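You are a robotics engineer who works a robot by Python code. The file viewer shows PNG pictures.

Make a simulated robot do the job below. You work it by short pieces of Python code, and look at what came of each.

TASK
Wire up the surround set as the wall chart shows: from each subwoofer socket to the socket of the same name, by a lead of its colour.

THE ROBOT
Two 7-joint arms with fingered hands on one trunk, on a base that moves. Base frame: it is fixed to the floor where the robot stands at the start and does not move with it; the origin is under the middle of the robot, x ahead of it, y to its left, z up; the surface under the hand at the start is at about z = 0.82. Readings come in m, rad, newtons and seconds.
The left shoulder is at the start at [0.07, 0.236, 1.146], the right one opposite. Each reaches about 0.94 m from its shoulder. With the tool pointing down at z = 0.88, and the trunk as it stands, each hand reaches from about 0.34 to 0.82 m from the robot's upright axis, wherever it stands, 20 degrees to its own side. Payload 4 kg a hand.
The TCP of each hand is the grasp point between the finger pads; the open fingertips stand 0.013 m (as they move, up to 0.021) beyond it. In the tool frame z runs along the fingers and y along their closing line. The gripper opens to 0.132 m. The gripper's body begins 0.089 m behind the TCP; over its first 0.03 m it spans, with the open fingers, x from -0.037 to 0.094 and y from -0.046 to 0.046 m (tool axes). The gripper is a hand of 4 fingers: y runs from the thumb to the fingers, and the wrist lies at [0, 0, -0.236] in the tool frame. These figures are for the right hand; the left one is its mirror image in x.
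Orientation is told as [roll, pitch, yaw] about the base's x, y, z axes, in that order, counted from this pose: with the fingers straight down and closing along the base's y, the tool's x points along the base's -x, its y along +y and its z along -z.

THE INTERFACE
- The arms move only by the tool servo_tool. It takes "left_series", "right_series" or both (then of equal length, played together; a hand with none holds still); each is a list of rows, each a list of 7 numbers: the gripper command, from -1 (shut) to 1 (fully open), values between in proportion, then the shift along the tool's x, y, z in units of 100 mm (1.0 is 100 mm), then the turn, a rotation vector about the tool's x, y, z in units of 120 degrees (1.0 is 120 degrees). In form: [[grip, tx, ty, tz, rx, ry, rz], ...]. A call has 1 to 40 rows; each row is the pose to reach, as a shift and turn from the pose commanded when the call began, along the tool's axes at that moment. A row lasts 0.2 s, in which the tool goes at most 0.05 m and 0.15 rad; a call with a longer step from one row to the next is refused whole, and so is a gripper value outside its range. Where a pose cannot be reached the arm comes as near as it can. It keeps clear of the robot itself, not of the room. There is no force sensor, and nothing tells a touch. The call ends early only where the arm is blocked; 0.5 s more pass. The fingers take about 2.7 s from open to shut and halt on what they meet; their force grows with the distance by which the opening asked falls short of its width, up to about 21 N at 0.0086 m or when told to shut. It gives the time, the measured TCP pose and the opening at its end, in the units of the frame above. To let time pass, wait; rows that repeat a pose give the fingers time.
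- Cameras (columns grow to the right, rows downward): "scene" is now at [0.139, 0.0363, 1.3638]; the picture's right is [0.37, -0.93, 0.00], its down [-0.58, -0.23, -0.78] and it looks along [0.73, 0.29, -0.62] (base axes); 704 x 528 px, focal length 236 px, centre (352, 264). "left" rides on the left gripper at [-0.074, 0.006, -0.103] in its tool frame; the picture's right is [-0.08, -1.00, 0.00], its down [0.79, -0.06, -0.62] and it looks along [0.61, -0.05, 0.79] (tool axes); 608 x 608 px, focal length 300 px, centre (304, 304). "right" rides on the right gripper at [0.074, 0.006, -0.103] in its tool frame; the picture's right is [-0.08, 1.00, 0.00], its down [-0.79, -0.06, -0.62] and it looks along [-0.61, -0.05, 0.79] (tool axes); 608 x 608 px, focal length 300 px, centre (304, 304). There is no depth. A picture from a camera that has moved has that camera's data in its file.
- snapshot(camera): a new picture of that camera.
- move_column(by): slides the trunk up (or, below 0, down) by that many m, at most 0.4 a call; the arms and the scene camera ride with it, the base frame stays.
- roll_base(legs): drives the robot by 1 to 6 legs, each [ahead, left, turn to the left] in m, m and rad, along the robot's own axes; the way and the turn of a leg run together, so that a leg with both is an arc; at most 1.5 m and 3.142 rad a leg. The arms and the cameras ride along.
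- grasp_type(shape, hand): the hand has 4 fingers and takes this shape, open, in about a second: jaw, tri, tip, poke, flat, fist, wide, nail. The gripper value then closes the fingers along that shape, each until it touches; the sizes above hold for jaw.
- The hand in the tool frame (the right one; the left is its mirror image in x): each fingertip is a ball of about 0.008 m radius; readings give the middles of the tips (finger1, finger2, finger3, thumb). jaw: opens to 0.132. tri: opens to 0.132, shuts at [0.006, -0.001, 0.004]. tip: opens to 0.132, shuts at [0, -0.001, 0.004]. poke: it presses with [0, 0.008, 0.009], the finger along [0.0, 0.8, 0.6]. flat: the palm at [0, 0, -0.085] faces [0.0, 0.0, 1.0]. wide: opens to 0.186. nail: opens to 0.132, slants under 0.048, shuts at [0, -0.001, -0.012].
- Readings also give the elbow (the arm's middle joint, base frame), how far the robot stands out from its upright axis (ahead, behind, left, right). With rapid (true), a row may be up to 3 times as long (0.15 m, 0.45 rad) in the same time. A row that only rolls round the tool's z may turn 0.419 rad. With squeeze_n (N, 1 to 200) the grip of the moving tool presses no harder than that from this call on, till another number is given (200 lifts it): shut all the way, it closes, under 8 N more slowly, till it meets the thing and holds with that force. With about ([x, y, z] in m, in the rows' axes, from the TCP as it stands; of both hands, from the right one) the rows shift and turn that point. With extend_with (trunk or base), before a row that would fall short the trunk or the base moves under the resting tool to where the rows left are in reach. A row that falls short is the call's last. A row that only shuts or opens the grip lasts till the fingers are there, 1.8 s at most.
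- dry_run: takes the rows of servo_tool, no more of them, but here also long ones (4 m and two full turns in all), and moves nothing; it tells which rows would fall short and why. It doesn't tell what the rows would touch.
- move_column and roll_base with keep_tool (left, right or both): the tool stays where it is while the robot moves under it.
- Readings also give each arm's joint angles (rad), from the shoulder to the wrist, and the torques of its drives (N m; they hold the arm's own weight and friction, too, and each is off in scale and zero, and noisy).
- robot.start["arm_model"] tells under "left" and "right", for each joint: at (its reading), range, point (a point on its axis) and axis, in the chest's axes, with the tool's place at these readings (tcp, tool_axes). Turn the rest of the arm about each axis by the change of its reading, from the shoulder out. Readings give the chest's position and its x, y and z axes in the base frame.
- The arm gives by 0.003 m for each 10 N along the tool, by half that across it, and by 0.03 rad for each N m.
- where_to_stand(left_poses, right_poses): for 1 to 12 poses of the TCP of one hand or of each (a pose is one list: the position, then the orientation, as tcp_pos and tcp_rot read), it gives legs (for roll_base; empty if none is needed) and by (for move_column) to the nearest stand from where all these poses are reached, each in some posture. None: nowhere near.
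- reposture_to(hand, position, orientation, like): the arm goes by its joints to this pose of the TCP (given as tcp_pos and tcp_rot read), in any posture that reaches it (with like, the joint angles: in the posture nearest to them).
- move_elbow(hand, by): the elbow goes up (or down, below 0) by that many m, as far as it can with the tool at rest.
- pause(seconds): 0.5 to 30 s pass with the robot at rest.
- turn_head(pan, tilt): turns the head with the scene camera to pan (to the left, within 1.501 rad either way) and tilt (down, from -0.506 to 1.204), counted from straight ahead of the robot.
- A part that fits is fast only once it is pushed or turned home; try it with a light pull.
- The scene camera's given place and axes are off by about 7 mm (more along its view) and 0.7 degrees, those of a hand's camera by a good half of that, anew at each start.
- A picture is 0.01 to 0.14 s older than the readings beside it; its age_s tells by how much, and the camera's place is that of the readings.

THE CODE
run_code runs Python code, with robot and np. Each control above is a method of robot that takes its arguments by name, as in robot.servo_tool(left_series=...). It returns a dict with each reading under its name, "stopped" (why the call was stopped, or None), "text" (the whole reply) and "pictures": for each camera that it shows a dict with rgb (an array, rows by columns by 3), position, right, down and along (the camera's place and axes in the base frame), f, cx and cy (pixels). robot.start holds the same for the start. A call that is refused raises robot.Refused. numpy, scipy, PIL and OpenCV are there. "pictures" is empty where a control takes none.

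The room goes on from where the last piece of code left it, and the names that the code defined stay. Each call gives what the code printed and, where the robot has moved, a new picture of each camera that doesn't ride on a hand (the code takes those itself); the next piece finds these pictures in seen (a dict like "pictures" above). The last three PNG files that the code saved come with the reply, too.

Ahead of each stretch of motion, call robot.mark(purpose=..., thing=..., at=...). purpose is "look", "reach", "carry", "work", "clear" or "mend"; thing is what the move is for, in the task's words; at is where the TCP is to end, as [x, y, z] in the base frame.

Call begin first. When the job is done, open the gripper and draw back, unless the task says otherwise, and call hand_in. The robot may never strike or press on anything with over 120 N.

Request:
begin()

```text
The code runs in /workdir/runs/start0.
time: 0.0
left_tcp_pos: [0.3498, 0.4371, 1.1561]
left_tcp_rot: [-0.002, 0.002, 0.001]
left_opening: 0.1322
left_shape: jaw
left_fingertips: [[-0.0232, 0.074, 0.0041], [-0.0001, 0.0738, 0.0047], [0.0233, 0.074, 0.0048], [0.0, -0.0761, 0.004]]
left_joint angles: [0.199, 2.56, 0.042, 1.946, -1.388, 1.002, -2.751]
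left_joint torques: [6.33, 9.02, 5.28, -6.97, 0.0, -0.03, 0.0]
left_elbow: [0.0418, 0.4244, 1.4356]
right_tcp_pos: [0.4084, 0.0417, 1.1822]
right_tcp_rot: [-0.002, -0.002, 0.001]
right_opening: 0.1318
right_shape: jaw
right_fingertips: [[0.0223, 0.0741, 0.0052], [-0.0007, 0.0741, 0.0049], [-0.0231, 0.0742, 0.0048], [0.0, -0.0747, 0.004]]
right_joint angles: [2.632, 0.026, -1.838, 1.51, -1.461, 1.068, 1.393]
right_joint torques: [12.89, 8.14, 3.77, -7.98, -0.13, -0.05, 0.04]
right_elbow: [0.2456, -0.2132, 1.444]
trunk travel left (down, up): [-0.625, 0.315]
robot x, y, heading: [-0.0006, 0.0012, -0.002]
stands out: [0.457, 0.288, 0.522, 0.299]
chest position: [0.0022, 0.0018, 1.1462]
chest axes: [[1.0, 0.0, -0.0022], [0.0, 1.0, -0.0016], [0.0022, 0.0016, 1.0]]
head pan, tilt: [0.379, 0.668]
at 0 s; pictures: scene
```

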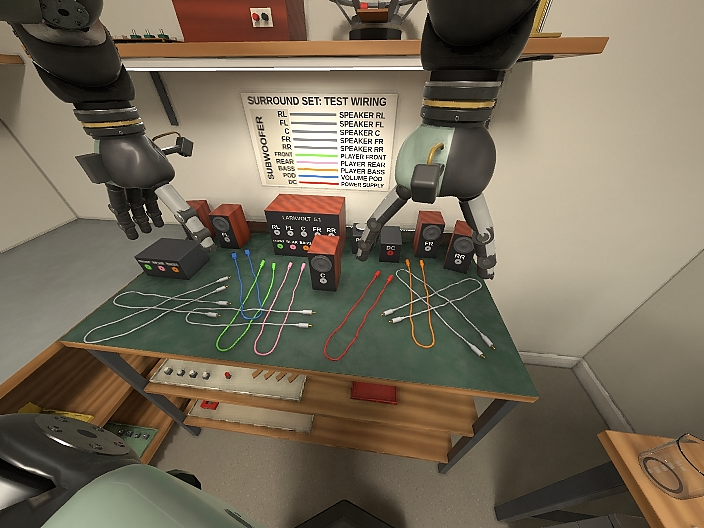

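```python
from PIL import Image
import numpy as np, json
print(robot.start.keys())
print(robot.start['arm_model'])
def save(p,name,box=None,s=1):
    im=Image.fromarray(np.asarray(p['rgb']).astype(np.uint8))
    if box: im=im.crop(box)
    if s!=1: im=im.resize((int(im.width*s),int(im.height*s)),Image.LANCZOS)
    im.save(name)
P0=robot.start['pictures']['scene']
print({k:v for k,v in P0.items() if k!='rgb'})
save(P0,'a.png',(60,80,540,400),3)
L0=robot.snapshot(camera='left')['pictures']['left']
R0=robot.snapshot(camera='right')['pictures']['right']
save(L0,'l.png',None,1.5);save(R0,'r.png',None,1.5)
print({k:v for k,v in L0.items() if k!='rgb'})
print({k:v for k,v in R0.items() if k!='rgb'})
```

```text
dict_keys(['stopped', 'text', 'time', 'left_tcp_pos', 'left_tcp_rot', 'left_opening', 'left_shape', 'left_fingertips', 'left_joint angles', 'left_joint torques', 'left_elbow', 'right_tcp_pos', 'right_tcp_rot', 'right_opening', 'right_shape', 'right_fingertips', 'right_joint angles', 'right_joint torques', 'right_elbow', 'trunk travel left (down, up)', 'robot x, y, heading', 'stands out', 'chest position', 'chest axes', 'head pan, tilt', 'pictures', 'arm_model'])
{'left': {'at': [0.19827, 2.5604, 0.04119, 1.94657, -1.38789, 1.00112, -2.75012], 'range': [[-1.15192, 2.96706], [-0.40143, 2.56563], [-2.56563, 2.56563], [0.03491, 2.51327], [-1.46608, 1.46608], [-2.00713, 2.00713], [-3.00197, 3.00197]], 'point': [[0.0675, 0.1604, 0.0007], [0.0675, 0.2337, 0.0008], [0.0502, 0.2908, 0.0862], [0.0403, 0.4229, 0.2925], [0.3178, 0.3731, 0.2923], [0.3431, 0.4342, 0.2502], [0.3433, 0.4344, 0.1952]], 'axis': [[0.0, -1.0, -0.0016], [0.98, -0.0003, 0.1991], [0.1664, -0.5477, -0.8199], [0.1496, 0.8359, -0.528], [-0.2029, -0.4967, -0.8439], [-0.9244, 0.3815, -0.0023], [-0.0034, -0.0021, 1.0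]], 'slides': [False, False, False, False, False, False, False], 'tcp': [0.3439, 0.4348, 0.0139], 'tool_axes': [[-1.0, -0.0001, -0.0034], [-0.0001, 1.0, 0.0021], [0.0034, 0.0021, -1.0]]}, 'right': {'at': [2.63143, 0.0267, -1.83731, 1.50971, -1.46049, 1.06867, 1.3919], 'range': [[-1.15192, 2.96706], [-0.40143, 2.56563], [-2.56563, 2.56563], [0.03491, 2.51327], [-1.46608, 1.46608], [-2.00713, 2.00713], [-3.00197, 3.00197]], 'point': [[0.0675, -0.1641, 0.0002], [0.0675, -0.2373, 0.0], [0.1182, -0.2403, 0.0911], [0.244, -0.2168, 0.3001], [0.335, 0.0497, 0.3136], [0.4028, 0.0375, 0.276], [0.403, 0.0376, 0.221]], 'axis': [[0.0, -1.0, -0.0016], [0.8737, 0.0008, -0.4865], [0.4863, -0.0281, 0.8734], [-0.8394, 0.2625, 0.4758], [0.4706, -0.087, 0.8781], [0.1778, 0.9841, 0.0022], [0.0036, 0.0016, -1.0]], 'slides': [False, False, False, False, False, False, False], 'tcp': [0.4037, 0.0379, 0.0397], 'tool_axes': [[-1.0, -0.0002, -0.0036], [-0.0002, 1.0, 0.0016], [0.0036, 0.0016, -1.0]]}}
{'position': array([0.139 , 0.0363, 1.3638]), 'right': array([ 3.695e-01, -9.292e-01,  7.000e-04]), 'down': array([-0.5775, -0.2302, -0.7832]), 'along': array([ 0.728 ,  0.289 , -0.6217]), 'f': 236.0, 'cx': 352.0, 'cy': 264.0, 'age_s': 0.039}
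{'position': array([0.422 , 0.4452, 1.2594]), 'right': array([ 0.0776, -0.997 ,  0.001 ]), 'down': array([-0.7843, -0.0604,  0.6174]), 'along': array([-0.6155, -0.0486, -0.7866]), 'f': 300.5, 'cx': 304.0, 'cy': 304.0, 'age_s': 0.046}
{'position': array([0.3333, 0.0475, 1.2858]), 'right': array([ 0.0777,  0.997 , -0.0023]), 'down': array([ 0.7853, -0.0598,  0.6163]), 'along': array([ 0.6143, -0.0497, -0.7874]), 'f': 300.5, 'cx': 304.0, 'cy': 304.0, 'age_s': 0.039}
at 0 s; pictures: a.png, l.png, r.png
```

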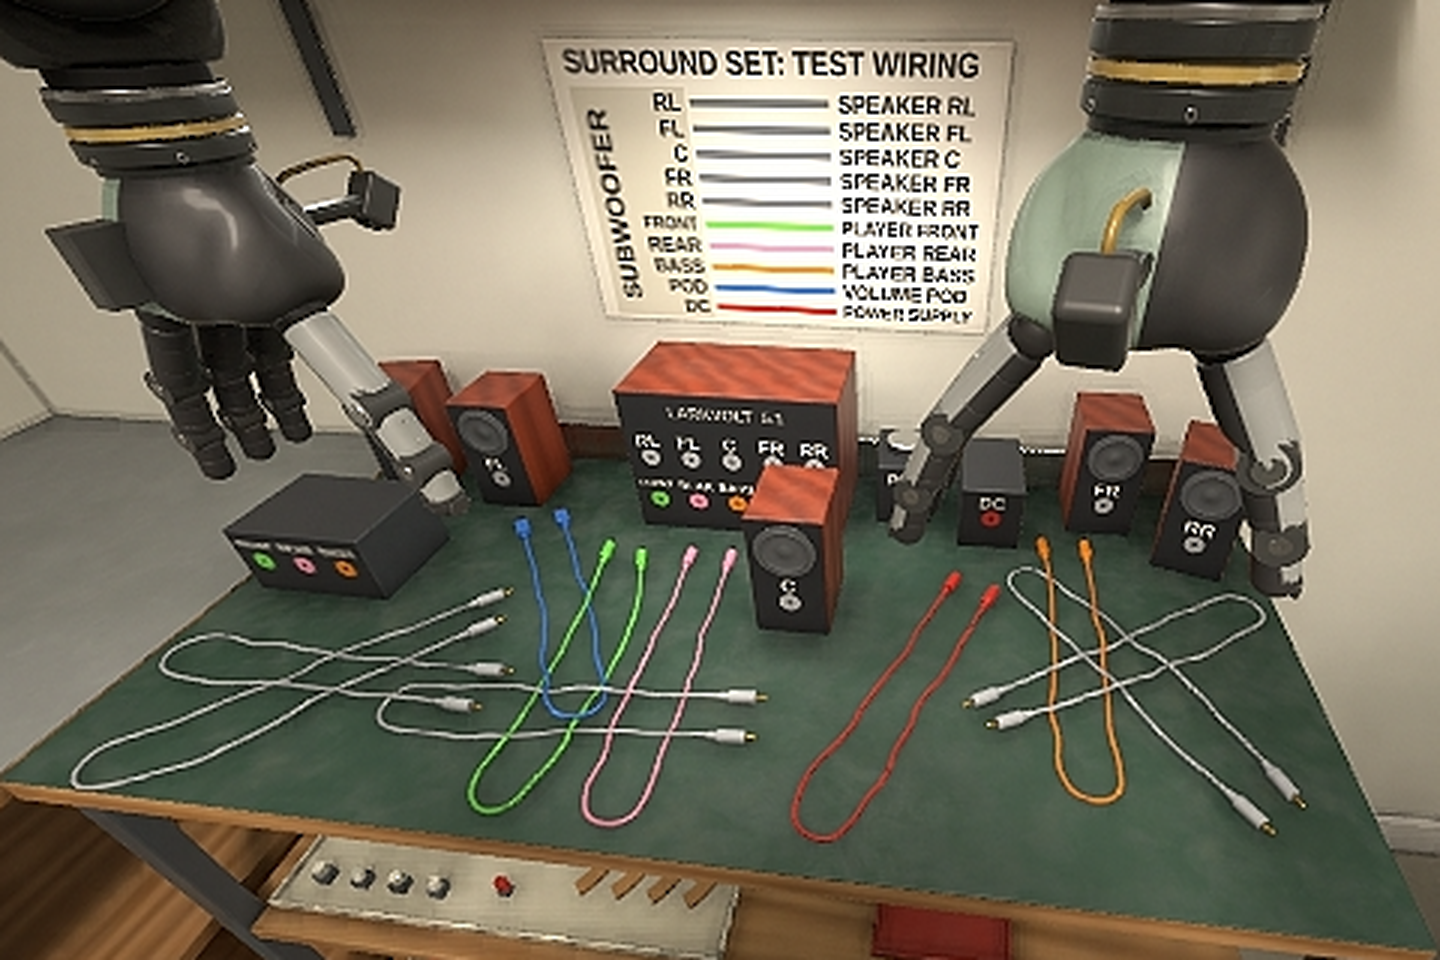

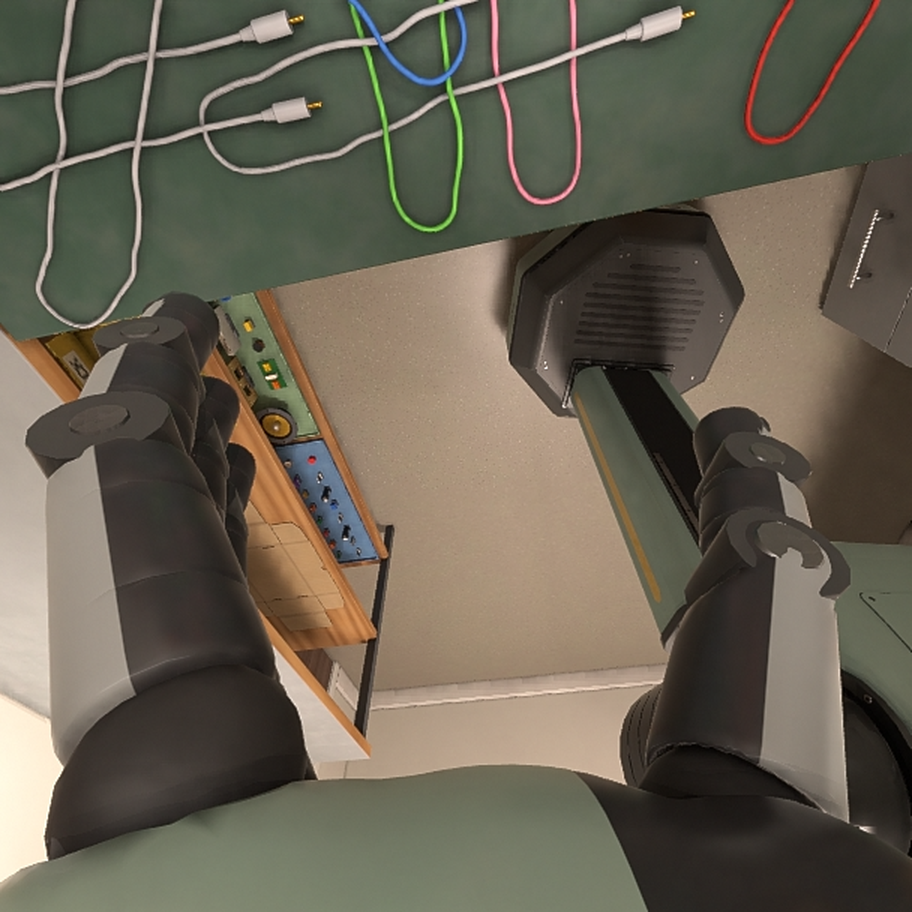

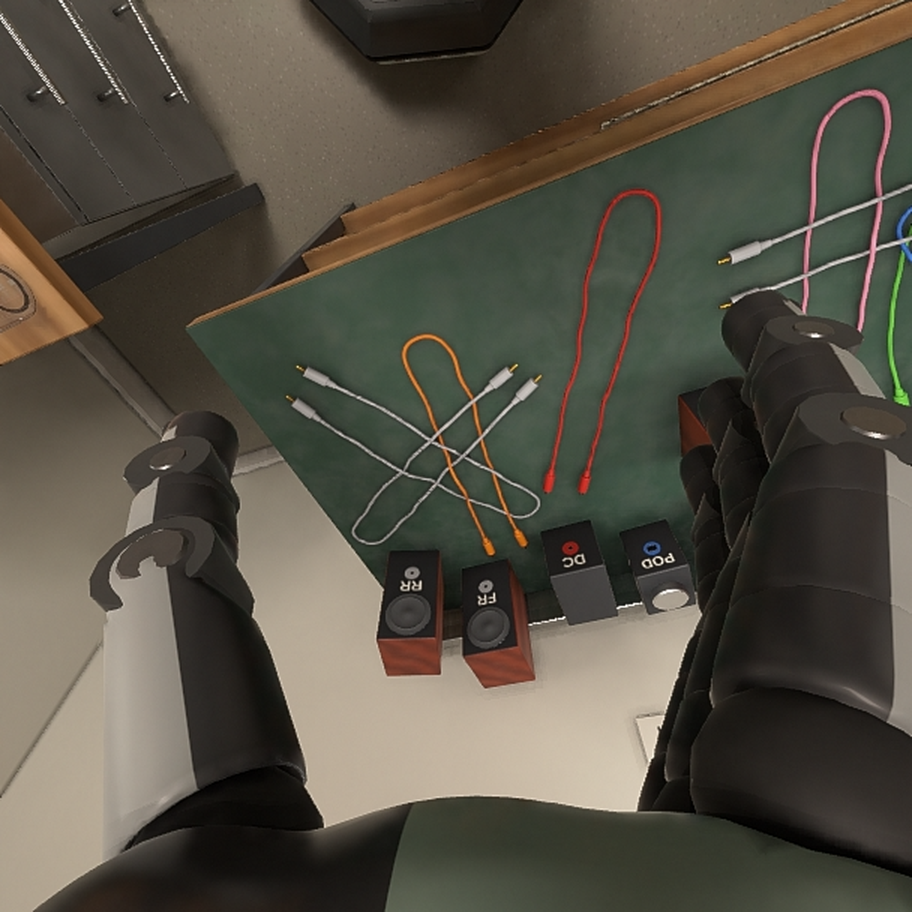

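```python
def ray(p,u,v):
    d=np.array(p['along'])+np.array(p['right'])*(u-p['cx'])/p['f']+np.array(p['down'])*(v-p['cy'])/p['f']
    return np.array(p['position']),d/np.linalg.norm(d)
def onz(p,u,v,z=0.82):
    o,d=ray(p,u,v); return o+d*(z-o[2])/d[2]
def proj(p,X):
    d=np.array(X)-np.array(p['position']); 
    return np.array([p['cx']+p['f']*(d@np.array(p['right']))/(d@np.array(p['along'])),p['cy']+p['f']*(d@np.array(p['down']))/(d@np.array(p['along']))])
def tri(obs):
    A=np.zeros((3,3));b=np.zeros(3)
    for p,u,v in obs:
        o,d=ray(p,u,v);M=np.eye(3)-np.outer(d,d);A+=M;b+=M@o
    X=np.linalg.solve(A,b)
    return X,[np.round(proj(p,X)-[u,v],1) for p,u,v in obs]
np.set_printoptions(precision=4,suppress=True)
for n,(u,v) in dict(fl=(61,342),fr=(538,397),br=(485,250)).items(): print(n,onz(P0,u,v))
print(onz(R0,187/1.5,327/1.5))
save(P0,'a.png',(230,180,400,310),7)
save(R0,'b.png',(170,220,480,470),4)
save(L0,'c.png',(120,0,480,120),4)
```

```text
fl [0.1893 0.8745 0.82  ]
fr [ 0.4941 -0.257   0.82  ]
br [ 1.0571 -0.1728  0.82  ]
[ 0.4994 -0.2562  0.82  ]
at 0 s; pictures: a.png, b.png, c.png
```

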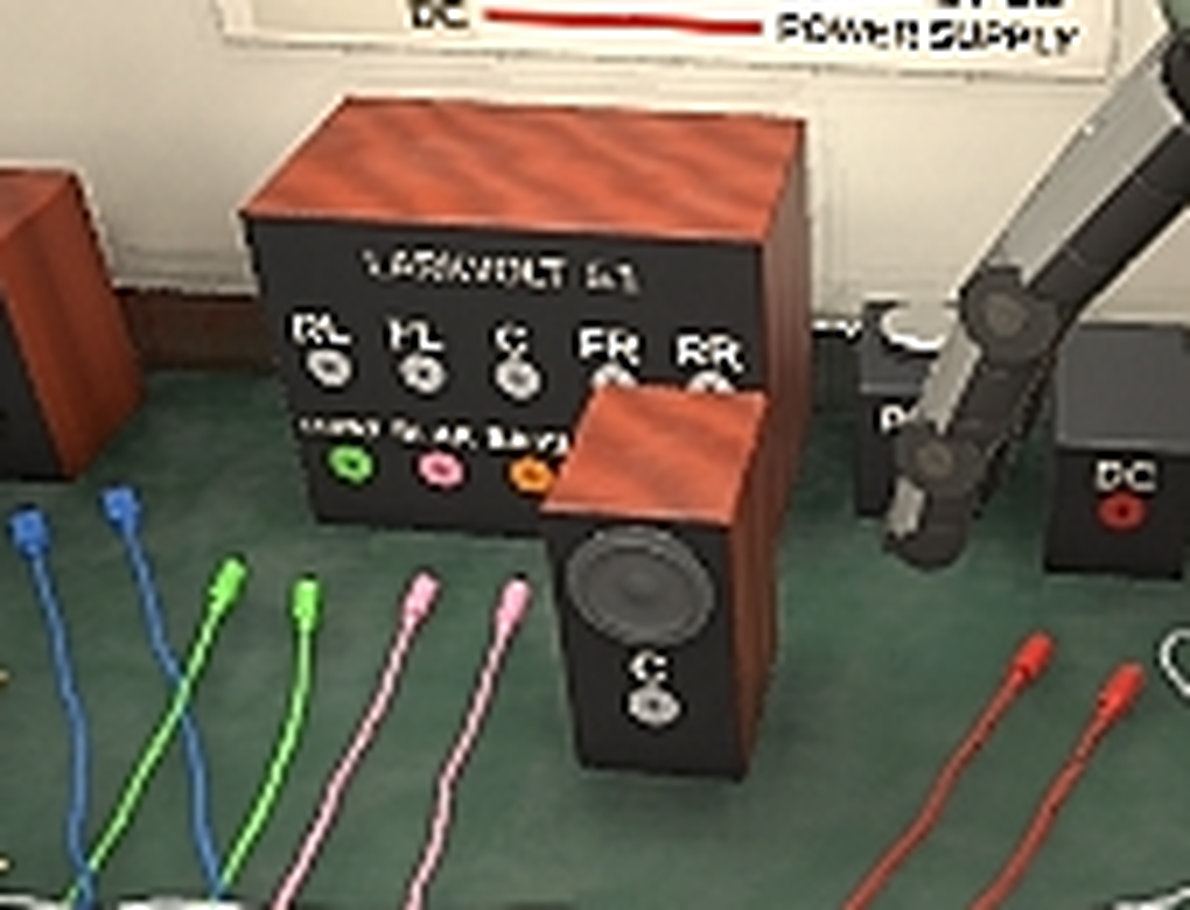

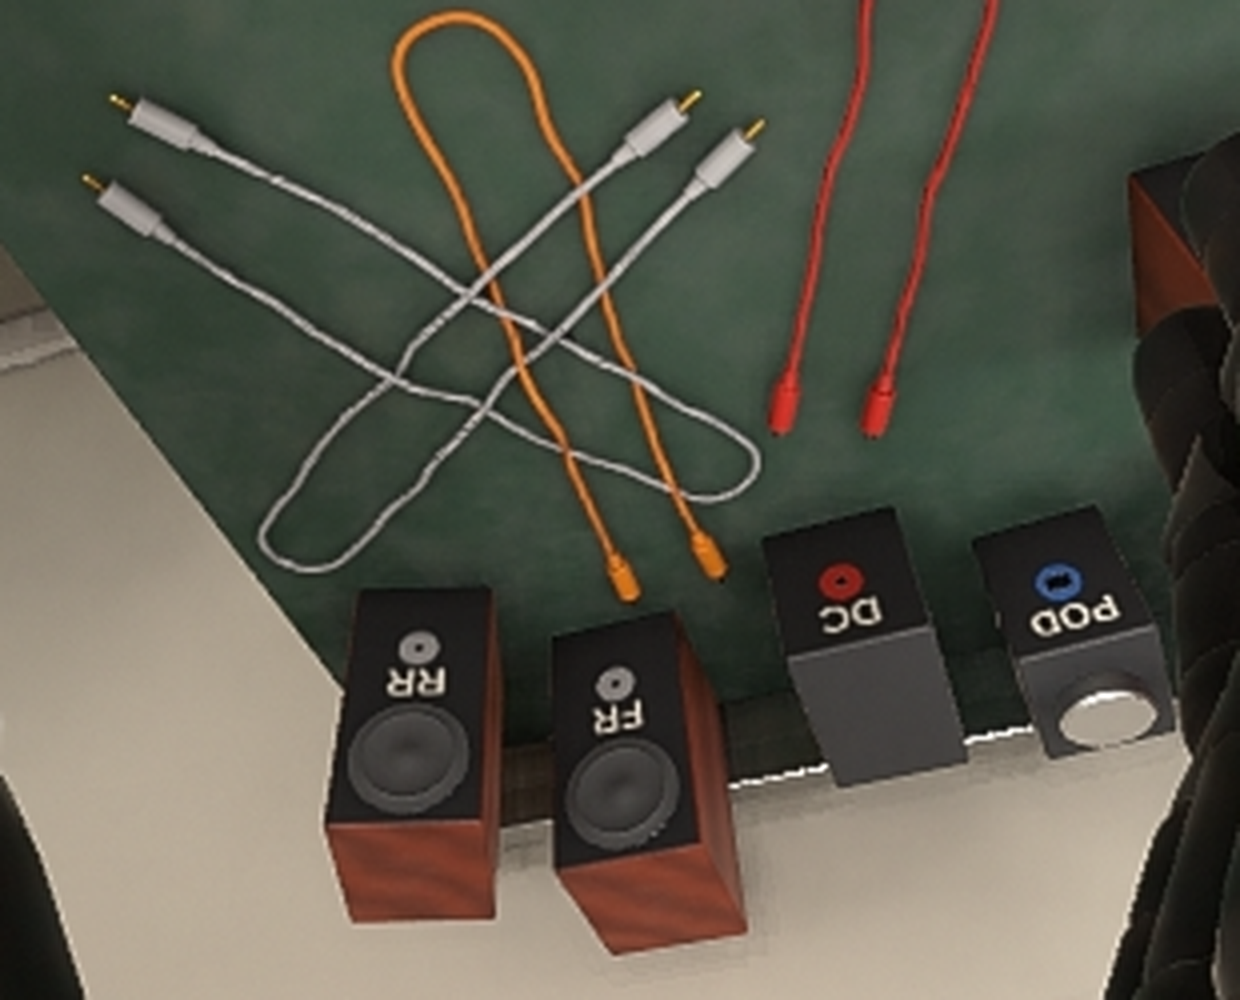

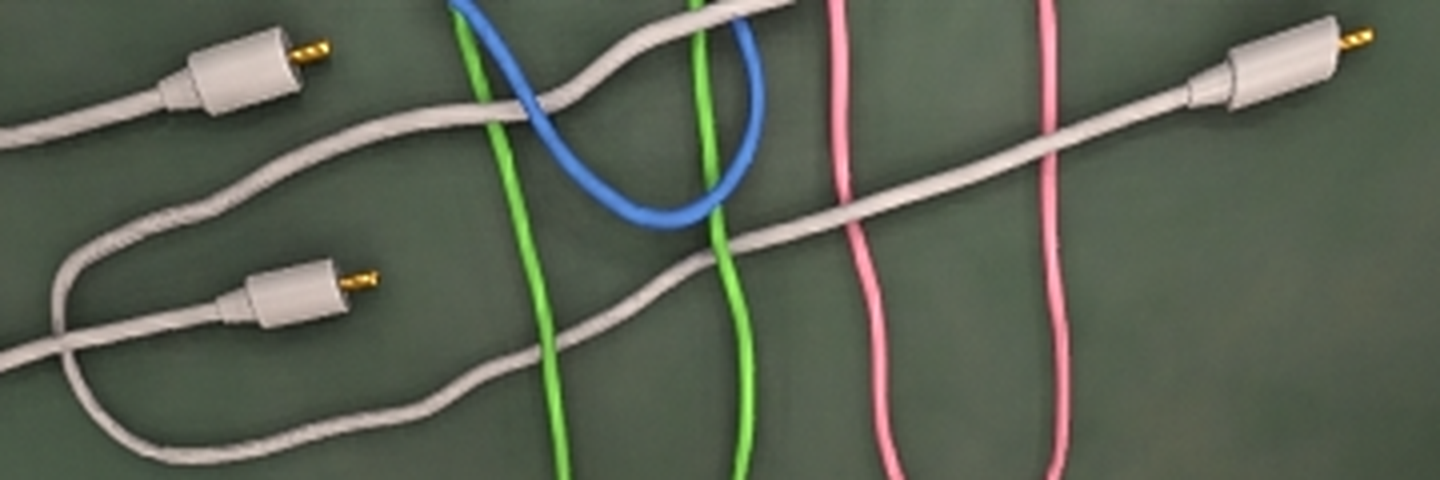

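```python
import cv2
from PIL import ImageDraw
TH=np.radians(15.2)
def Rz(a): return np.array([[np.cos(a),-np.sin(a),0],[np.sin(a),np.cos(a),0],[0,0,1]])
RT=Rz(TH)
def T2B(x): return RT@np.array(x,float)
def B2T(x): return RT.T@np.array(x,float)
def topdown(p,z=0.825,xr=(0.35,1.05),yr=(-0.45,0.85),res=1100,grid=0.05):
    H=int((xr[1]-xr[0])*res);W=int((yr[1]-yr[0])*res)
    xs=xr[1]-np.arange(H)/res; ys=yr[1]-np.arange(W)/res
    X,Y=np.meshgrid(xs,ys,indexing='ij')
    Pw=np.stack([X,Y,np.full_like(X,z)],-1)@RT.T-np.array(p['position'])
    dz=Pw@np.array(p['along']);dz=np.where(dz>1e-3,dz,1e-3)
    u=p['cx']+p['f']*(Pw@np.array(p['right']))/dz;v=p['cy']+p['f']*(Pw@np.array(p['down']))/dz
    im=cv2.remap(np.asarray(p['rgb']).astype(np.uint8),(u-0.5).astype(np.float32),(v-0.5).astype(np.float32),cv2.INTER_CUBIC)
    im=Image.fromarray(im);d=ImageDraw.Draw(im)
    for x in np.arange(np.ceil(xr[0]/grid)*grid,xr[1],grid):
        r=(xr[1]-x)*res; d.line([(0,r),(12,r)],fill=(255,255,0));d.text((14,r-5),'%.2f'%x,fill=(255,255,0))
        for y in np.arange(np.ceil(yr[0]/grid)*grid,yr[1],grid):
            c=(yr[1]-y)*res; d.ellipse([c-1,r-1,c+1,r+1],fill=(255,255,0))
    for y in np.arange(np.ceil(yr[0]/grid)*grid,yr[1],grid):
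        c=(yr[1]-y)*res; d.line([(c,0),(c,12)],fill=(255,255,0));d.text((c-10,14),'%.2f'%y,fill=(255,255,0))
    return im
topdown(P0).save('a.png');topdown(R0).save('b.png');topdown(L0).save('c.png')
for n,a,b in [('DC',(230+1122/7,180+511/7),(170+841/4,220+581/4)),('FR',(60+1103/3,80+506/3),(170+615/4,220+684/4)),('RR',(60+1195/3,80+545/3),(170+419/4,220+648/4)),('g',(60+1247/3,80+811/3),(170+163/4,220+123/4)),('g2',(60+985/3,80+697/3),(170+657/4,220+128/4)),('red',(230+1033/7,180+657/7),(170+877/4,220+412/4))]:
    X,e=tri([(P0,*a),(R0,*b)]);print(n,B2T(X),e)
X,e=tri([(P0,60+728/3,80+737/3),(L0,120+1283/4,62/4),(R0,747/1.5,252/1.5)]);print(B2T(X),e)
```

```text
DC [ 0.8505 -0.0589  0.8648] [array([-0.6, -0.5]), array([-1.3, -0.5])]
FR [ 0.9622 -0.2156  0.8174] [array([-0.6, -0. ]), array([-0.8,  0.2])]
RR [ 0.8959 -0.3233  0.8103] [array([-0.4,  0.1]), array([-0.5,  0.5])]
g [ 0.5161 -0.2814  0.8113] [array([ 0.3, -0.1]), array([ 0.4, -0.2])]
g2 [ 0.5512 -0.061   0.8869] [array([4.4, 0.5]), array([ 7.4, -1.9])]
red [ 0.7803 -0.018   0.8209] [array([-0.6, -0.5]), array([-1.2, -0.4])]
[0.5331 0.1767 0.8295] [array([ 1. , -1.7]), array([-6. ,  9.7]), array([-2.4,  2.2])]
at 0 s; pictures: a.png, b.png, c.png
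```

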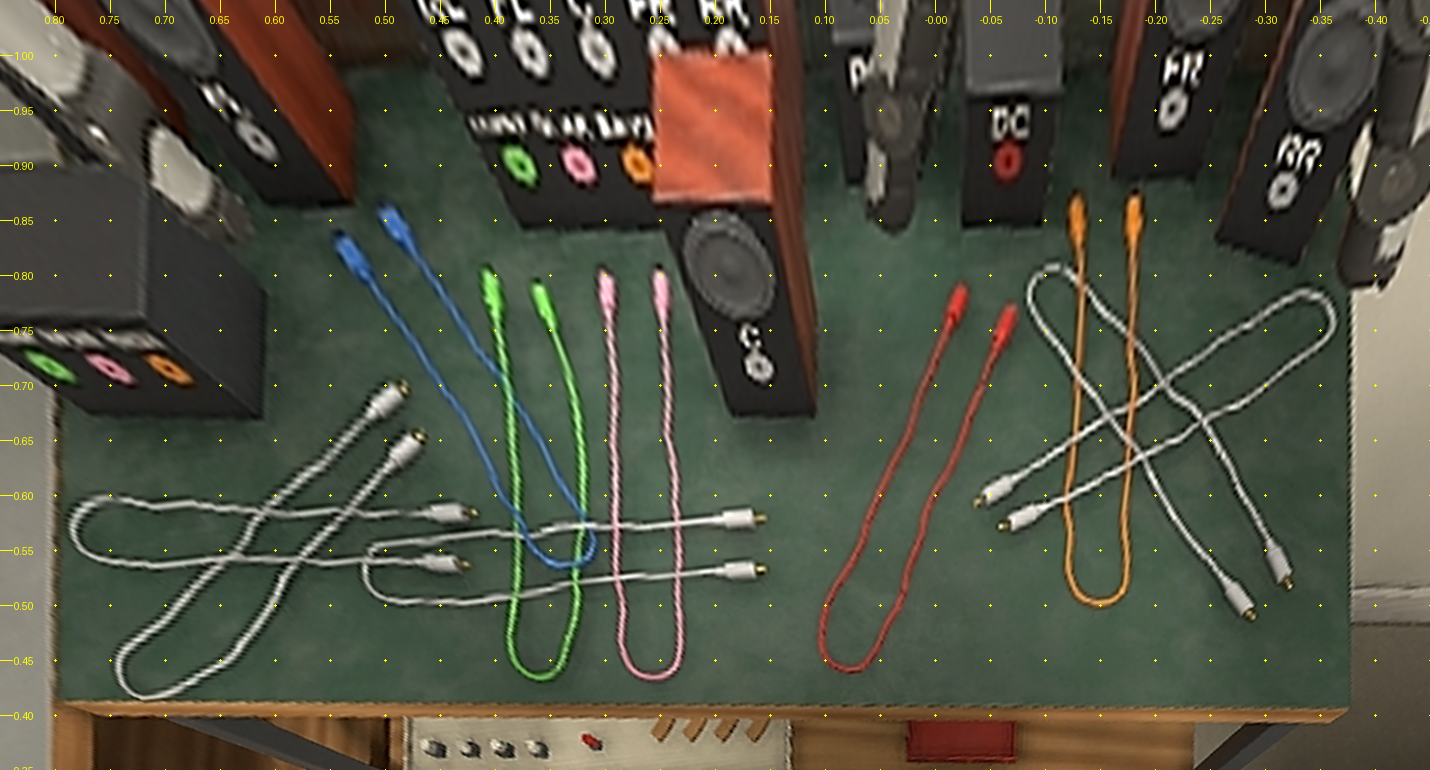

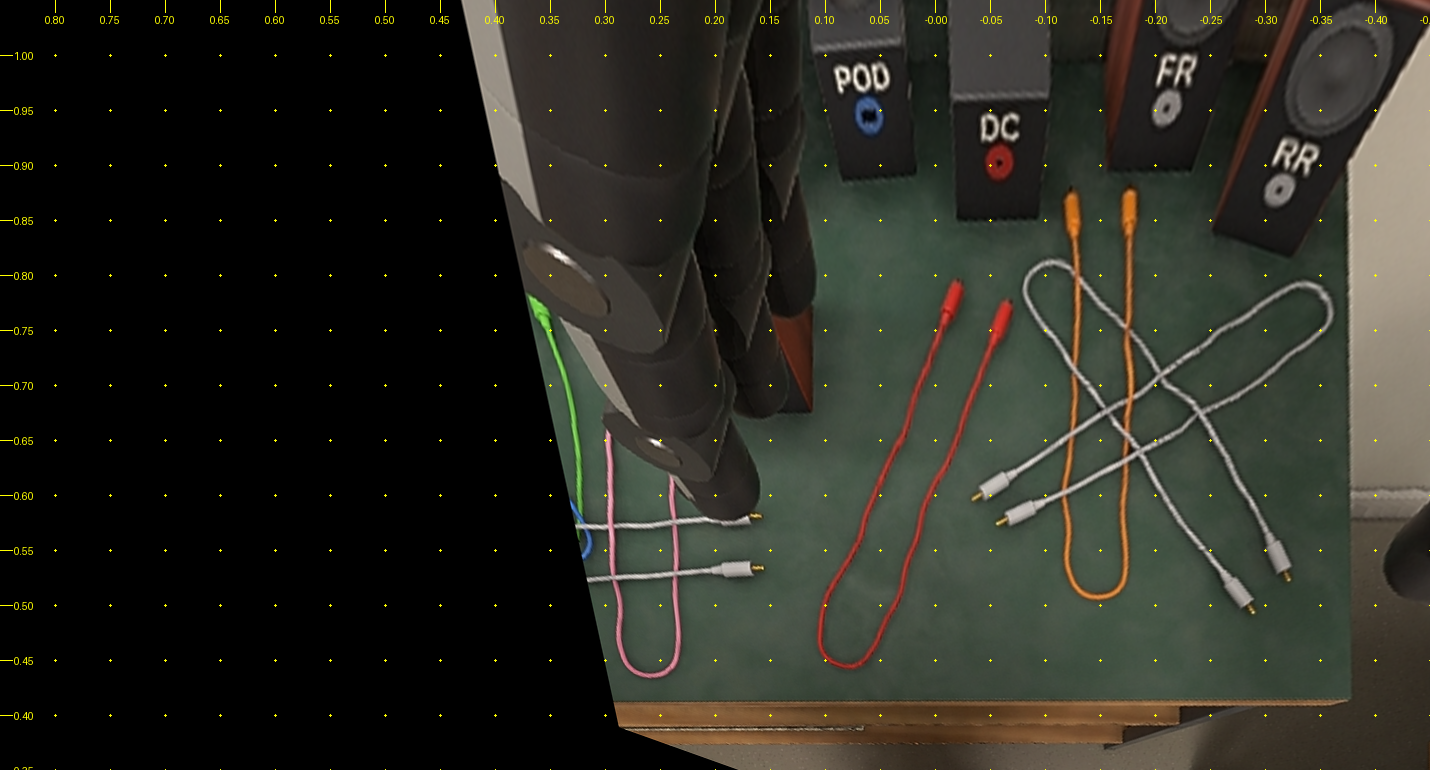

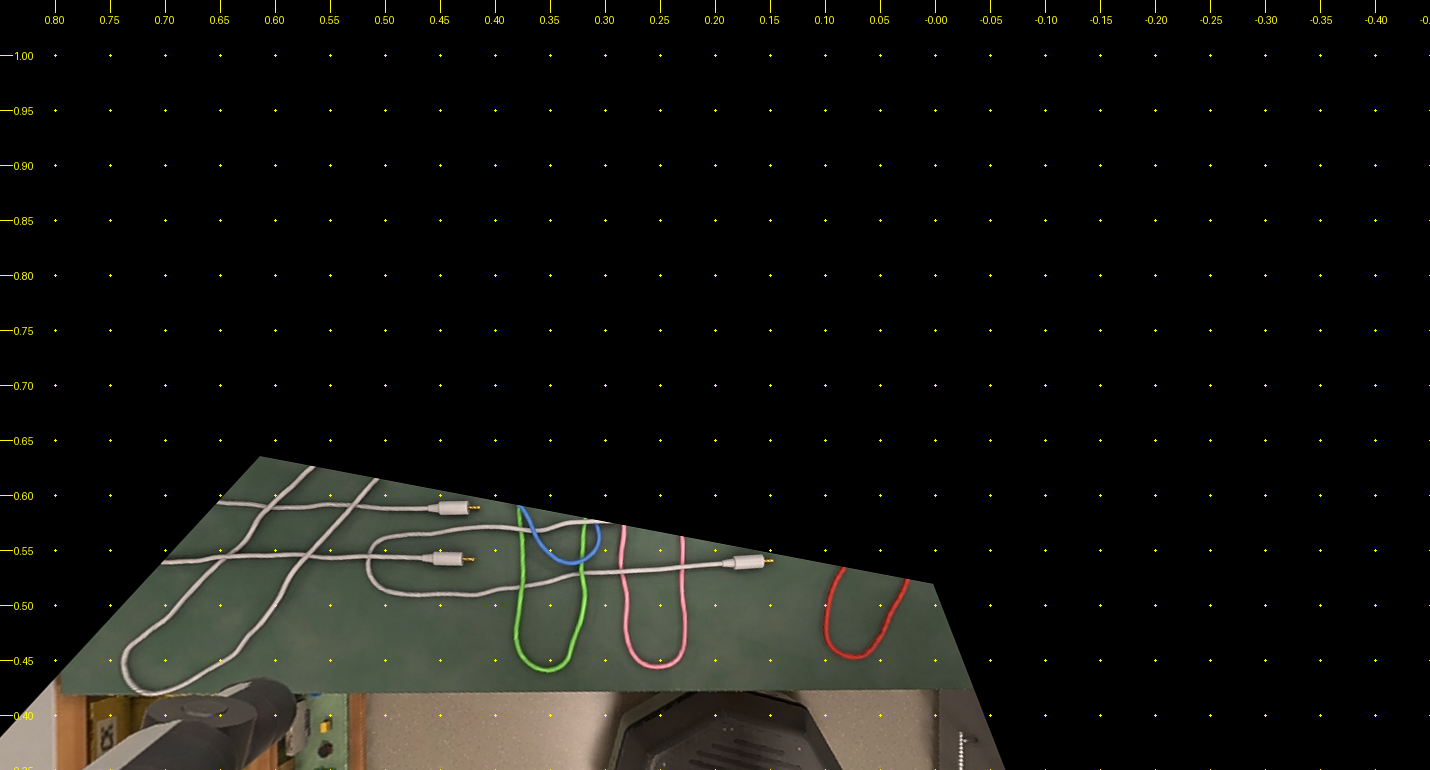

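```python
def onx(p,u,v,xT):
    o,d=ray(p,u,v);o=B2T(o);d=B2T(d);return o+d*(xT-o[0])/d[0]
def onzT(p,u,v,z=0.82): return B2T(onz(p,u,v,z))
s=lambda u,v:(230+u/7,180+v/7)
bl=onzT(P0,*s(317,520));print('sub bl',bl)
for n,uv in dict(tl=(242,213),tr=(765,240),RL=(328,367),FL=(422,372),C=(518,378),FR=(614,384),RR=(711,390),G=(349,464),P=(440,468),O=(531,473)).items(): print(n,onx(P0,*s(*uv),bl[0]))
zt=onx(P0,*s(242,213),bl[0])[2];print('back',onzT(P0,*s(348,97),zt),onzT(P0,*s(805,122),zt))
cl=onzT(P0,*s(578,765));cr=onzT(P0,*s(745,778));print('C',cl,cr)
for n,uv in dict(tl=(542,510),tr=(732,523),sock=(654,706)).items(): print(n,onx(P0,*s(*uv),cl[0]))
zt=onx(P0,*s(542,510),cl[0])[2];print('back',onzT(P0,*s(598,387),zt),onzT(P0,*s(766,396),zt))
s3=lambda u,v:(60+u/3,80+v/3)
pl=onzT(P0,*s3(262,586));pr=onzT(P0,*s3(388,597));print('player',pl,pr,onzT(P0,*s3(449,538)))
for n,uv in dict(tl=(222,530),tr=(357,539),G=(263,561),P=(304,565),O=(346,568)).items(): print(n,onx(P0,*s3(*uv),pr[0]))
for uv in [(122,56),(122,42),(608,38),(603,53)]:
    print('shelf',[onx(P0,*uv,x) for x in (0.75,0.8)])
print('wall-shelf',onx(P0,300,70,1.0))
print(robot.start['text'] if False else '')
save(P0,'a.png',(60,90,260,290),5);save(P0,'b.png',(340,80,540,290),5)
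```

```text
sub bl [0.851  0.3803 0.82  ]
tl [0.851  0.3795 1.0054]
tr [0.851  0.1212 1.0058]
RL [0.851  0.3534 0.9204]
FL [0.851  0.3031 0.9208]
C [0.851  0.2523 0.9208]
FR [0.851  0.202  0.9207]
RR [0.851  0.1518 0.9206]
G [0.851  0.354  0.8597]
P [0.851  0.3031 0.861 ]
O [0.851  0.2528 0.8617]
back [0.9976 0.3793 1.0054] [0.9924 0.1215 1.0054]
C [0.6778 0.1885 0.82  ] [0.6783 0.1097 0.82  ]
tl [0.6778 0.1882 0.9664]
tr [0.6778 0.109  0.9664]
sock [0.6778 0.1493 0.8613]
back [0.7746 0.1877 0.9664] [0.7757 0.1103 0.9664]
player [0.6799 0.7784 0.82  ] [0.6787 0.6204 0.82  ] [0.7912 0.6159 0.82  ]
tl [0.6787 0.7767 0.9022]
tr [0.6787 0.6176 0.9037]
G [0.6787 0.7522 0.8608]
P [0.6787 0.7029 0.8596]
O [0.6787 0.6521 0.8601]
shelf [array([0.75  , 0.558 , 1.3978]), array([0.8   , 0.6041, 1.4005])]
shelf [array([0.75  , 0.5436, 1.4193]), array([0.8   , 0.5885, 1.4239])]
shelf [array([ 0.75  , -0.376 ,  1.4162]), array([ 0.8   , -0.4069,  1.4206])]
shelf [array([ 0.75  , -0.3799,  1.3969]), array([ 0.8   , -0.4111,  1.3997])]
wall-shelf [1.     0.2465 1.3787]
at 0 s; pictures: a.png, b.png
```

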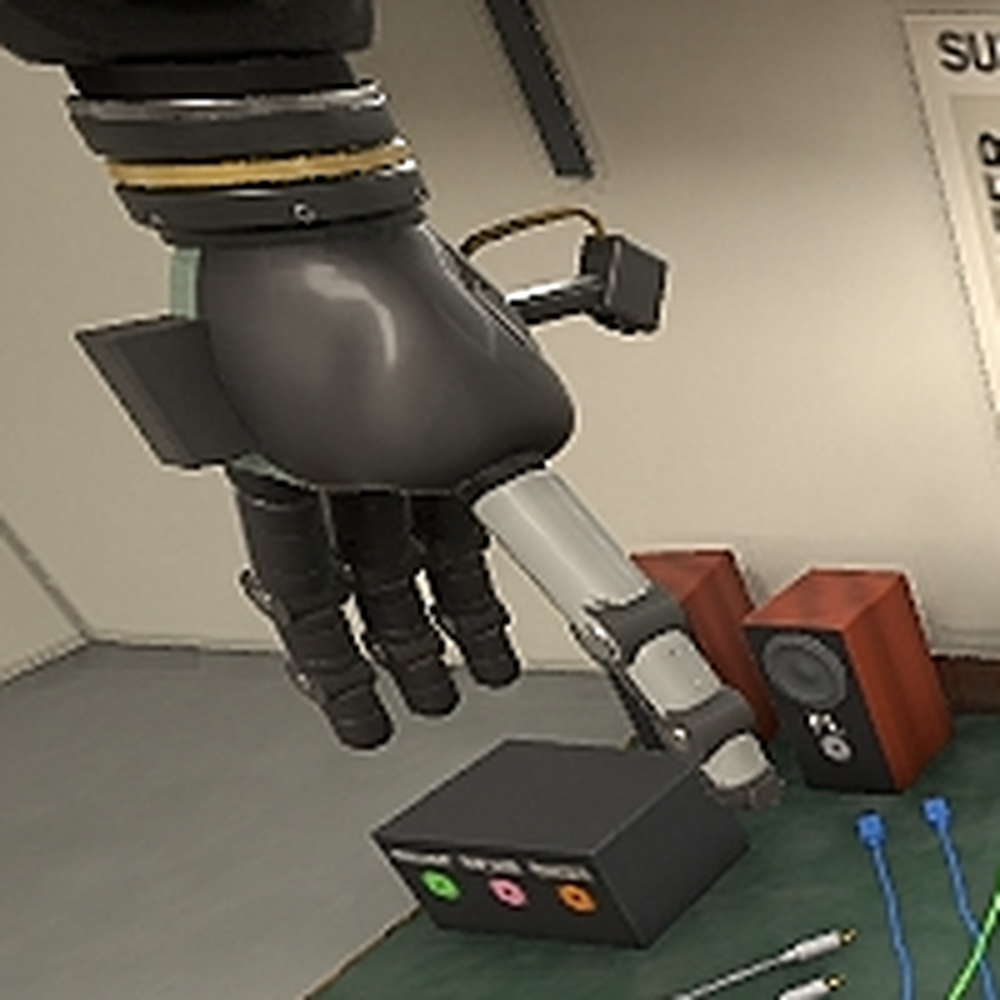

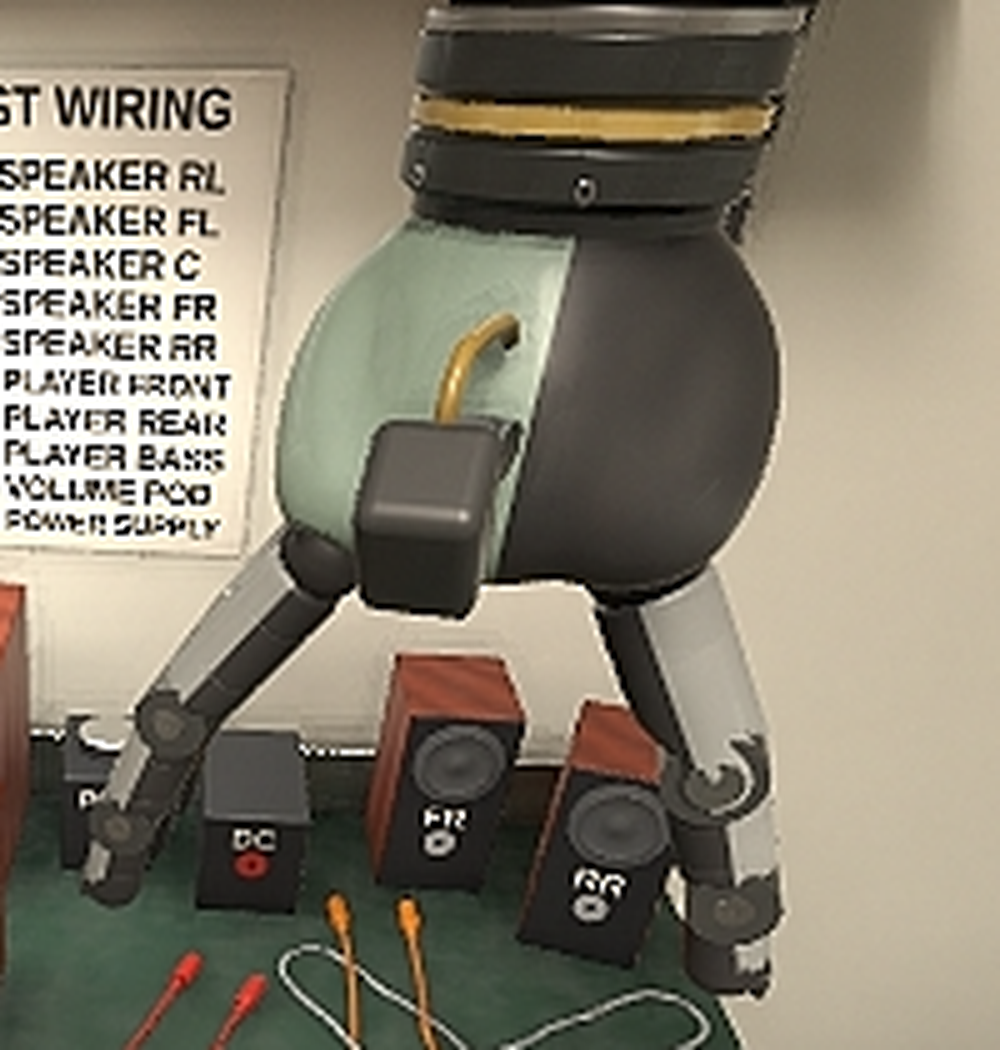

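```python
from scipy.spatial.transform import Rotation as Rot
from scipy.optimize import least_squares
print('side bench foot',onzT(L0,388/1.5,527/1.5,0.0))
for z in (0.75,0.85): print(z,onzT(L0,372/1.5,755/1.5,z),onzT(L0,30/1.5,340/1.5,z))
for z in (0.1,0.15,0.2): print('low shelf',z,onzT(L0,385/1.5,555/1.5,z),onzT(L0,268/1.5,290/1.5,z))
print('table leg',onzT(P0,440,475,0),onzT(P0,197,437,0))
print('base front',[onzT(R0,u/1.5,v/1.5,0.05) for u,v in [(372,62),(490,52)]])
R_DOWN=np.diag([-1.,1,-1])
def rpy2R(r): return Rot.from_euler('xyz',r).as_matrix()@R_DOWN
def R2rpy(R): return Rot.from_matrix(R@R_DOWN.T).as_euler('xyz')
AM=robot.start['arm_model']
def fk(hand,q,pts=False):
    m=AM[hand];R=np.eye(3);t=np.zeros(3);P=[]
    for i in range(7):
        a=np.array(m['axis'][i]);a=a/np.linalg.norm(a);p=np.array(m['point'][i])
        P.append(R@p+t)
        Ri=Rot.from_rotvec(a*(q[i]-m['at'][i])).as_matrix()
        t=R@(p-Ri@p)+t;R=R@Ri
    out=(R@np.array(m['tcp'])+t,R@np.array(m['tool_axes']).T)
    return out+(np.array(P),) if pts else out
def ik(hand,p,R,q0,w=0.02):
    rg=np.array(AM[hand]['range'])
    def f(q):
        pp,RR=fk(hand,q);return np.r_[(pp-p)*10,Rot.from_matrix(RR@R.T).as_rotvec(),w*(q-q0)]
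    r=least_squares(f,np.clip(q0,rg[:,0]+.03,rg[:,1]-.03),bounds=(rg[:,0]+.02,rg[:,1]-.02))
    return r.x,np.linalg.norm(r.fun[:3])/10,np.linalg.norm(r.fun[3:6])
def RtoolT(hand,yaw,tilt,roll=0):
    # plug axis heading yaw (deg, table frame), hand leaned back by tilt, camera behind; roll about plug axis
    R=R_DOWN if hand=='right' else Rz(np.pi)@R_DOWN
    return Rz(np.radians(yaw))@Rot.from_euler('x',roll,degrees=True).as_matrix()@Rot.from_euler('y',-tilt,degrees=True).as_matrix()@R
for ch in ([0.07,0.22,1.146],[0.07,0.22,1.25]):
  print(ch)
  for hand,lst in dict(left=[(0.85,0.70,0),(0.66,0.75,0),(0.83,0.353,0),(0.83,0.2,0),(0.82,0.53,30),(0.69,0.5,-50),(0.54,0.445,-90),(0.53,0.18,-90),(0.87,0.05,0)],right=[(0.83,0.253,0),(0.83,0.35,0),(0.87,-0.195,0),(0.81,-0.29,-18),(0.6,-0.056,125),(0.515,-0.277,-150),(0.53,0.18,-90),(0.66,0.65,0)]).items():
    q0=np.array(AM[hand]['at'])
    for x,y,yaw in lst:
        q0=np.array(AM[hand]['at']);q0[6]=0
        q,ep,er=ik(hand,np.array([x,y,0.85])-ch,RtoolT(hand,yaw,22),q0,0.003)
        print(hand,(x,y,yaw),np.round(q,2),round(ep,3),round(er,3),np.round(fk(hand,q,True)[2][3]+ch,2))
```

```text
side bench foot [-0.7551  0.8412  0.    ]
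0.75 [-0.9405  0.8528  0.75  ] [0.3993 0.8599 0.75  ]
0.85 [-0.653  0.748  0.85 ] [0.4238 0.7538 0.85  ]
low shelf 0.1 [-0.8062  0.856   0.1   ] [0.2447 0.8562 0.1   ]
low shelf 0.15 [-0.7488  0.8328  0.15  ] [0.2567 0.833  0.15  ]
low shelf 0.2 [-0.6914  0.8097  0.2   ] [0.2688 0.8098 0.2   ]
table leg [ 0.4204 -0.3581  0.    ] [0.4302 0.7838 0.    ]
base front [array([ 0.2114, -0.1852,  0.05  ]), array([0.2787, 0.0491, 0.05  ])]
[0.07, 0.22, 1.146]
left (0.85, 0.7, 0) [-1.13  2.55  0.27  1.1  -0.23  0.37  0.87] 0.013 0.165 [0.41 0.64 1.24]
left (0.66, 0.75, 0) [-0.73  2.13  0.22  1.59 -0.62  0.22  0.52] 0.0 0.0 [0.29 0.74 1.27]
left (0.83, 0.353, 0) [-1.13  2.55  0.71  1.63 -0.29 -0.05  1.  ] 0.051 0.452 [0.42 0.63 1.25]
left (0.83, 0.2, 0) [-1.13  2.55  0.79  1.77 -0.16 -0.09  1.06] 0.126 0.652 [0.42 0.63 1.26]
left (0.82, 0.53, 30) [-1.13  2.55  0.68  1.43 -0.64  0.03  1.36] 0.014 0.26 [0.42 0.63 1.25]
left (0.69, 0.5, -50) [-0.93  2.44  0.45  1.68 -0.44  0.39  0.15] 0.0 0.0 [0.37 0.67 1.29]
left (0.54, 0.445, -90) [-0.76  2.38  0.36  2.05 -0.46  0.44 -0.41] 0.0 0.0 [0.34 0.68 1.32]
left (0.53, 0.18, -90) [-1.13  2.55  0.87  2.15 -0.33  0.03 -0.06] 0.029 0.305 [0.42 0.63 1.26]
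left (0.87, 0.05, 0) [-1.13  2.55  0.87  1.82 -0.1  -0.09  1.08] 0.244 0.797 [0.42 0.63 1.26]
right (0.83, 0.253, 0) [ 1.69 -0.31 -2.24  0.49 -1.04  0.37  0.98] 0.0 0.0 [0.46 0.11 1.16]
right (0.83, 0.35, 0) [ 1.68 -0.38 -2.24  0.54 -0.87  0.29  1.15] 0.006 0.166 [0.45 0.13 1.16]
right (0.87, -0.195, 0) [ 1.69  0.42 -2.25  0.53 -0.9   0.49  0.37] 0.0 0.0 [ 0.46 -0.14  1.17]
right (0.81, -0.29, -18) [ 1.78  0.7  -2.19  0.85 -0.96  0.24  0.59] 0.0 0.0 [ 0.42 -0.22  1.19]
right (0.6, -0.056, 125) [ 2.11  0.67 -2.52  1.56 -0.87  0.8  -1.3 ] 0.0 0.0 [ 0.39 -0.22  1.27]
right (0.515, -0.277, -150) [ 2.17  0.87 -2.55  1.66 -1.44  0.27 -2.98] 0.004 0.161 [ 0.35 -0.27  1.26]
right (0.53, 0.18, -90) [ 1.95 -0.14 -2.1   1.53 -1.45  0.49  2.98] 0.003 0.121 [0.46 0.06 1.26]
right (0.66, 0.65, 0) [ 1.18 -0.38 -1.4   0.96 -0.55 -0.63  0.58] 0.036 0.701 [0.43 0.14 1.03]
[0.07, 0.22, 1.25]
left (0.85, 0.7, 0) [ 1.16  0.44 -0.04  0.25 -0.63 -0.97 -1.32] 0.0 0.0 [0.44 0.6  1.15]
left (0.66, 0.75, 0) [ 0.68  1.14 -0.64  1.36 -1.19 -0.34 -0.08] 0.0 0.0 [0.26 0.76 1.14]
left (0.83, 0.353, 0) [-1.13  2.55  0.53  1.7  -0.12 -0.08  1.01] 0.115 0.437 [0.42 0.64 1.35]
left (0.83, 0.2, 0) [ 1.15 -0.17 -0.73  0.47 -0.81 -1.03 -0.19] 0.0 0.0 [0.46 0.38 1.14]
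left (0.82, 0.53, 30) [-1.13  2.55  0.37  1.55 -0.21 -0.05  1.44] 0.06 0.385 [0.42 0.64 1.35]
left (0.69, 0.5, -50) [ 0.94  0.83 -0.88  1.41 -1.33 -0.26 -0.54] 0.0 0.0 [0.35 0.69 1.12]
left (0.54, 0.445, -90) [-1.05  2.43  0.36  1.94 -0.32  0.29 -0.47] 0.0 0.0 [0.39 0.67 1.36]
left (0.53, 0.18, -90) [-1.13  2.55  0.61  2.18 -0.11 -0.05 -0.2 ] 0.093 0.321 [0.42 0.63 1.35]
left (0.87, 0.05, 0) [ 1.1  -0.38 -0.73  0.33 -0.25 -0.75 -0.55] 0.021 0.326 [0.43 0.31 1.13]
right (0.83, 0.253, 0) [ 1.48 -0.38 -2.55  0.36 -0.8   0.47  1.16] 0.0 0.005 [0.45 0.13 1.2 ]
right (0.83, 0.35, 0) [ 1.1  -0.38 -0.63  0.37 -0.3  -1.02 -0.58] 0.006 0.115 [0.43 0.13 1.13]
right (0.87, -0.195, 0) [ 1.48  0.34 -2.38  0.35 -0.64  0.59  0.52] 0.0 0.0 [ 0.47 -0.11  1.2 ]
right (0.81, -0.29, -18) [ 1.54  0.65 -2.12  0.71 -0.82  0.21  0.57] 0.0 0.0 [ 0.43 -0.21  1.23]
right (0.6, -0.056, 125) [ 1.88  0.63 -2.53  1.46 -0.72  0.7  -1.3 ] 0.0 0.0 [ 0.42 -0.21  1.31]
right (0.515, -0.277, -150) [ 1.91  0.82 -2.55  1.54 -1.25  0.22 -2.98] 0.003 0.121 [ 0.38 -0.26  1.31]
right (0.53, 0.18, -90) [ 1.67 -0.13 -2.1   1.41 -1.45  0.24  2.98] 0.003 0.108 [0.48 0.06 1.27]
right (0.66, 0.65, 0) [ 0.98 -0.38 -1.44  0.85 -0.33 -0.59  0.33] 0.047 0.691 [0.4  0.14 1.08]
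at 0 s; pictures: none, as the robot has not moved
```

```python
rng=np.random.default_rng(0)
def fam(hand,pT,R,ch,n=25):
    rg=np.array(AM[hand]['range']);out=[]
    for i in range(n):
        q,ep,er=ik(hand,np.array(pT)-ch,R,rng.uniform(rg[:,0],rg[:,1]),0.0005)
        if ep<1e-3 and er<0.01:
            P=fk(hand,q,True)[2]+ch
            out.append((round(float(np.min(np.minimum(q-rg[:,0],rg[:,1]-q))),2),np.round(q,2),np.round(P[3],2),np.round(P[4],2)))
    out.sort(key=lambda t:t[1][2])
    for o in out: print(*o)
ch=np.array([0.09,0.22,1.146])
print('left sub');fam('left',(0.83,0.353,0.86),RtoolT('left',0,22),ch,20)
print('right sub');fam('right',(0.83,0.152,0.86),RtoolT('right',0,22),ch,20)
print(robot.where_to_stand(left_poses=[list(T2B((0.83,y,0.86)))+list(R2rpy(RT@RtoolT('left',0,22))) for y in (0.25,0.353,0.7)],right_poses=[list(T2B((0.85,y,0.86)))+list(R2rpy(RT@RtoolT('right',0,22))) for y in (0.2,-0.2)])['text'])
```

```text
left sub
0.02 [ 2.02  0.12 -2.55  1.26 -0.64  0.32  1.27] [0.48 0.48 1.27] [0.69 0.35 1.14]
0.08 [ 1.47  0.31 -1.33  1.02 -1.38 -0.42  0.61] [0.5  0.53 1.12] [0.73 0.38 1.15]
0.02 [ 1.4   0.29 -1.16  0.99 -1.44 -0.56  0.55] [0.5  0.53 1.1 ] [0.74 0.39 1.15]
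0.02 [ 1.4   0.29 -1.15  0.99 -1.45 -0.57  0.55] [0.5  0.53 1.1 ] [0.74 0.39 1.15]
0.27 [ 0.83 -0.06 -0.34  1.26  0.62 -1.73 -1.85] [0.43 0.42 0.93] [0.68 0.33 1.04]
0.28 [ 0.79 -0.07 -0.22  1.31  0.16 -1.73 -1.5 ] [0.42 0.42 0.92] [0.67 0.36 1.04]
0.28 [ 0.78 -0.08 -0.17  1.32 -0.02 -1.73 -1.36] [0.42 0.42 0.92] [0.68 0.37 1.04]
0.28 [ 0.81 -0.11 -0.03  1.28 -0.54 -1.73 -0.96] [0.43 0.42 0.93] [0.69 0.4  1.04]
0.02 [ 0.99 -0.1   0.11  0.99 -1.45 -1.71 -0.16] [0.46 0.42 0.98] [0.73 0.43 1.06]
right sub
0.26 [ 1.9   0.05 -2.31  1.11 -0.87  0.25  1.18] [ 0.49 -0.01  1.24] [0.7  0.16 1.14]
0.3 [ 1.71  0.13 -1.87  1.   -1.17 -0.03  0.9 ] [ 0.5  -0.03  1.19] [0.71 0.15 1.15]
0.2 [ 1.62  0.15 -1.66  0.96 -1.27 -0.19  0.79] [ 0.51 -0.04  1.16] [0.72 0.14 1.15]
0.05 [ 1.45  0.14 -1.23  0.87 -1.41 -0.54  0.61] [ 0.5  -0.04  1.11] [0.74 0.12 1.15]
0.02 [ 1.03 -0.32 -0.3   0.85  1.45 -1.51 -2.59] [0.45 0.1  1.  ] [0.7  0.22 1.07]
0.02 [ 1.09 -0.09 -0.2   0.85 -1.45 -1.51  0.08] [0.48 0.02 1.01] [0.75 0.07 1.09]
0.06 [ 1.06 -0.11 -0.15  0.88 -1.4  -1.56  0.01] [0.47 0.02 1.01] [0.74 0.07 1.08]
legs: [[0.075, 0.225, 0.0], [0.0, 0.0, 0.262]]
by: -0.1
at 0 s; pictures: scene
```

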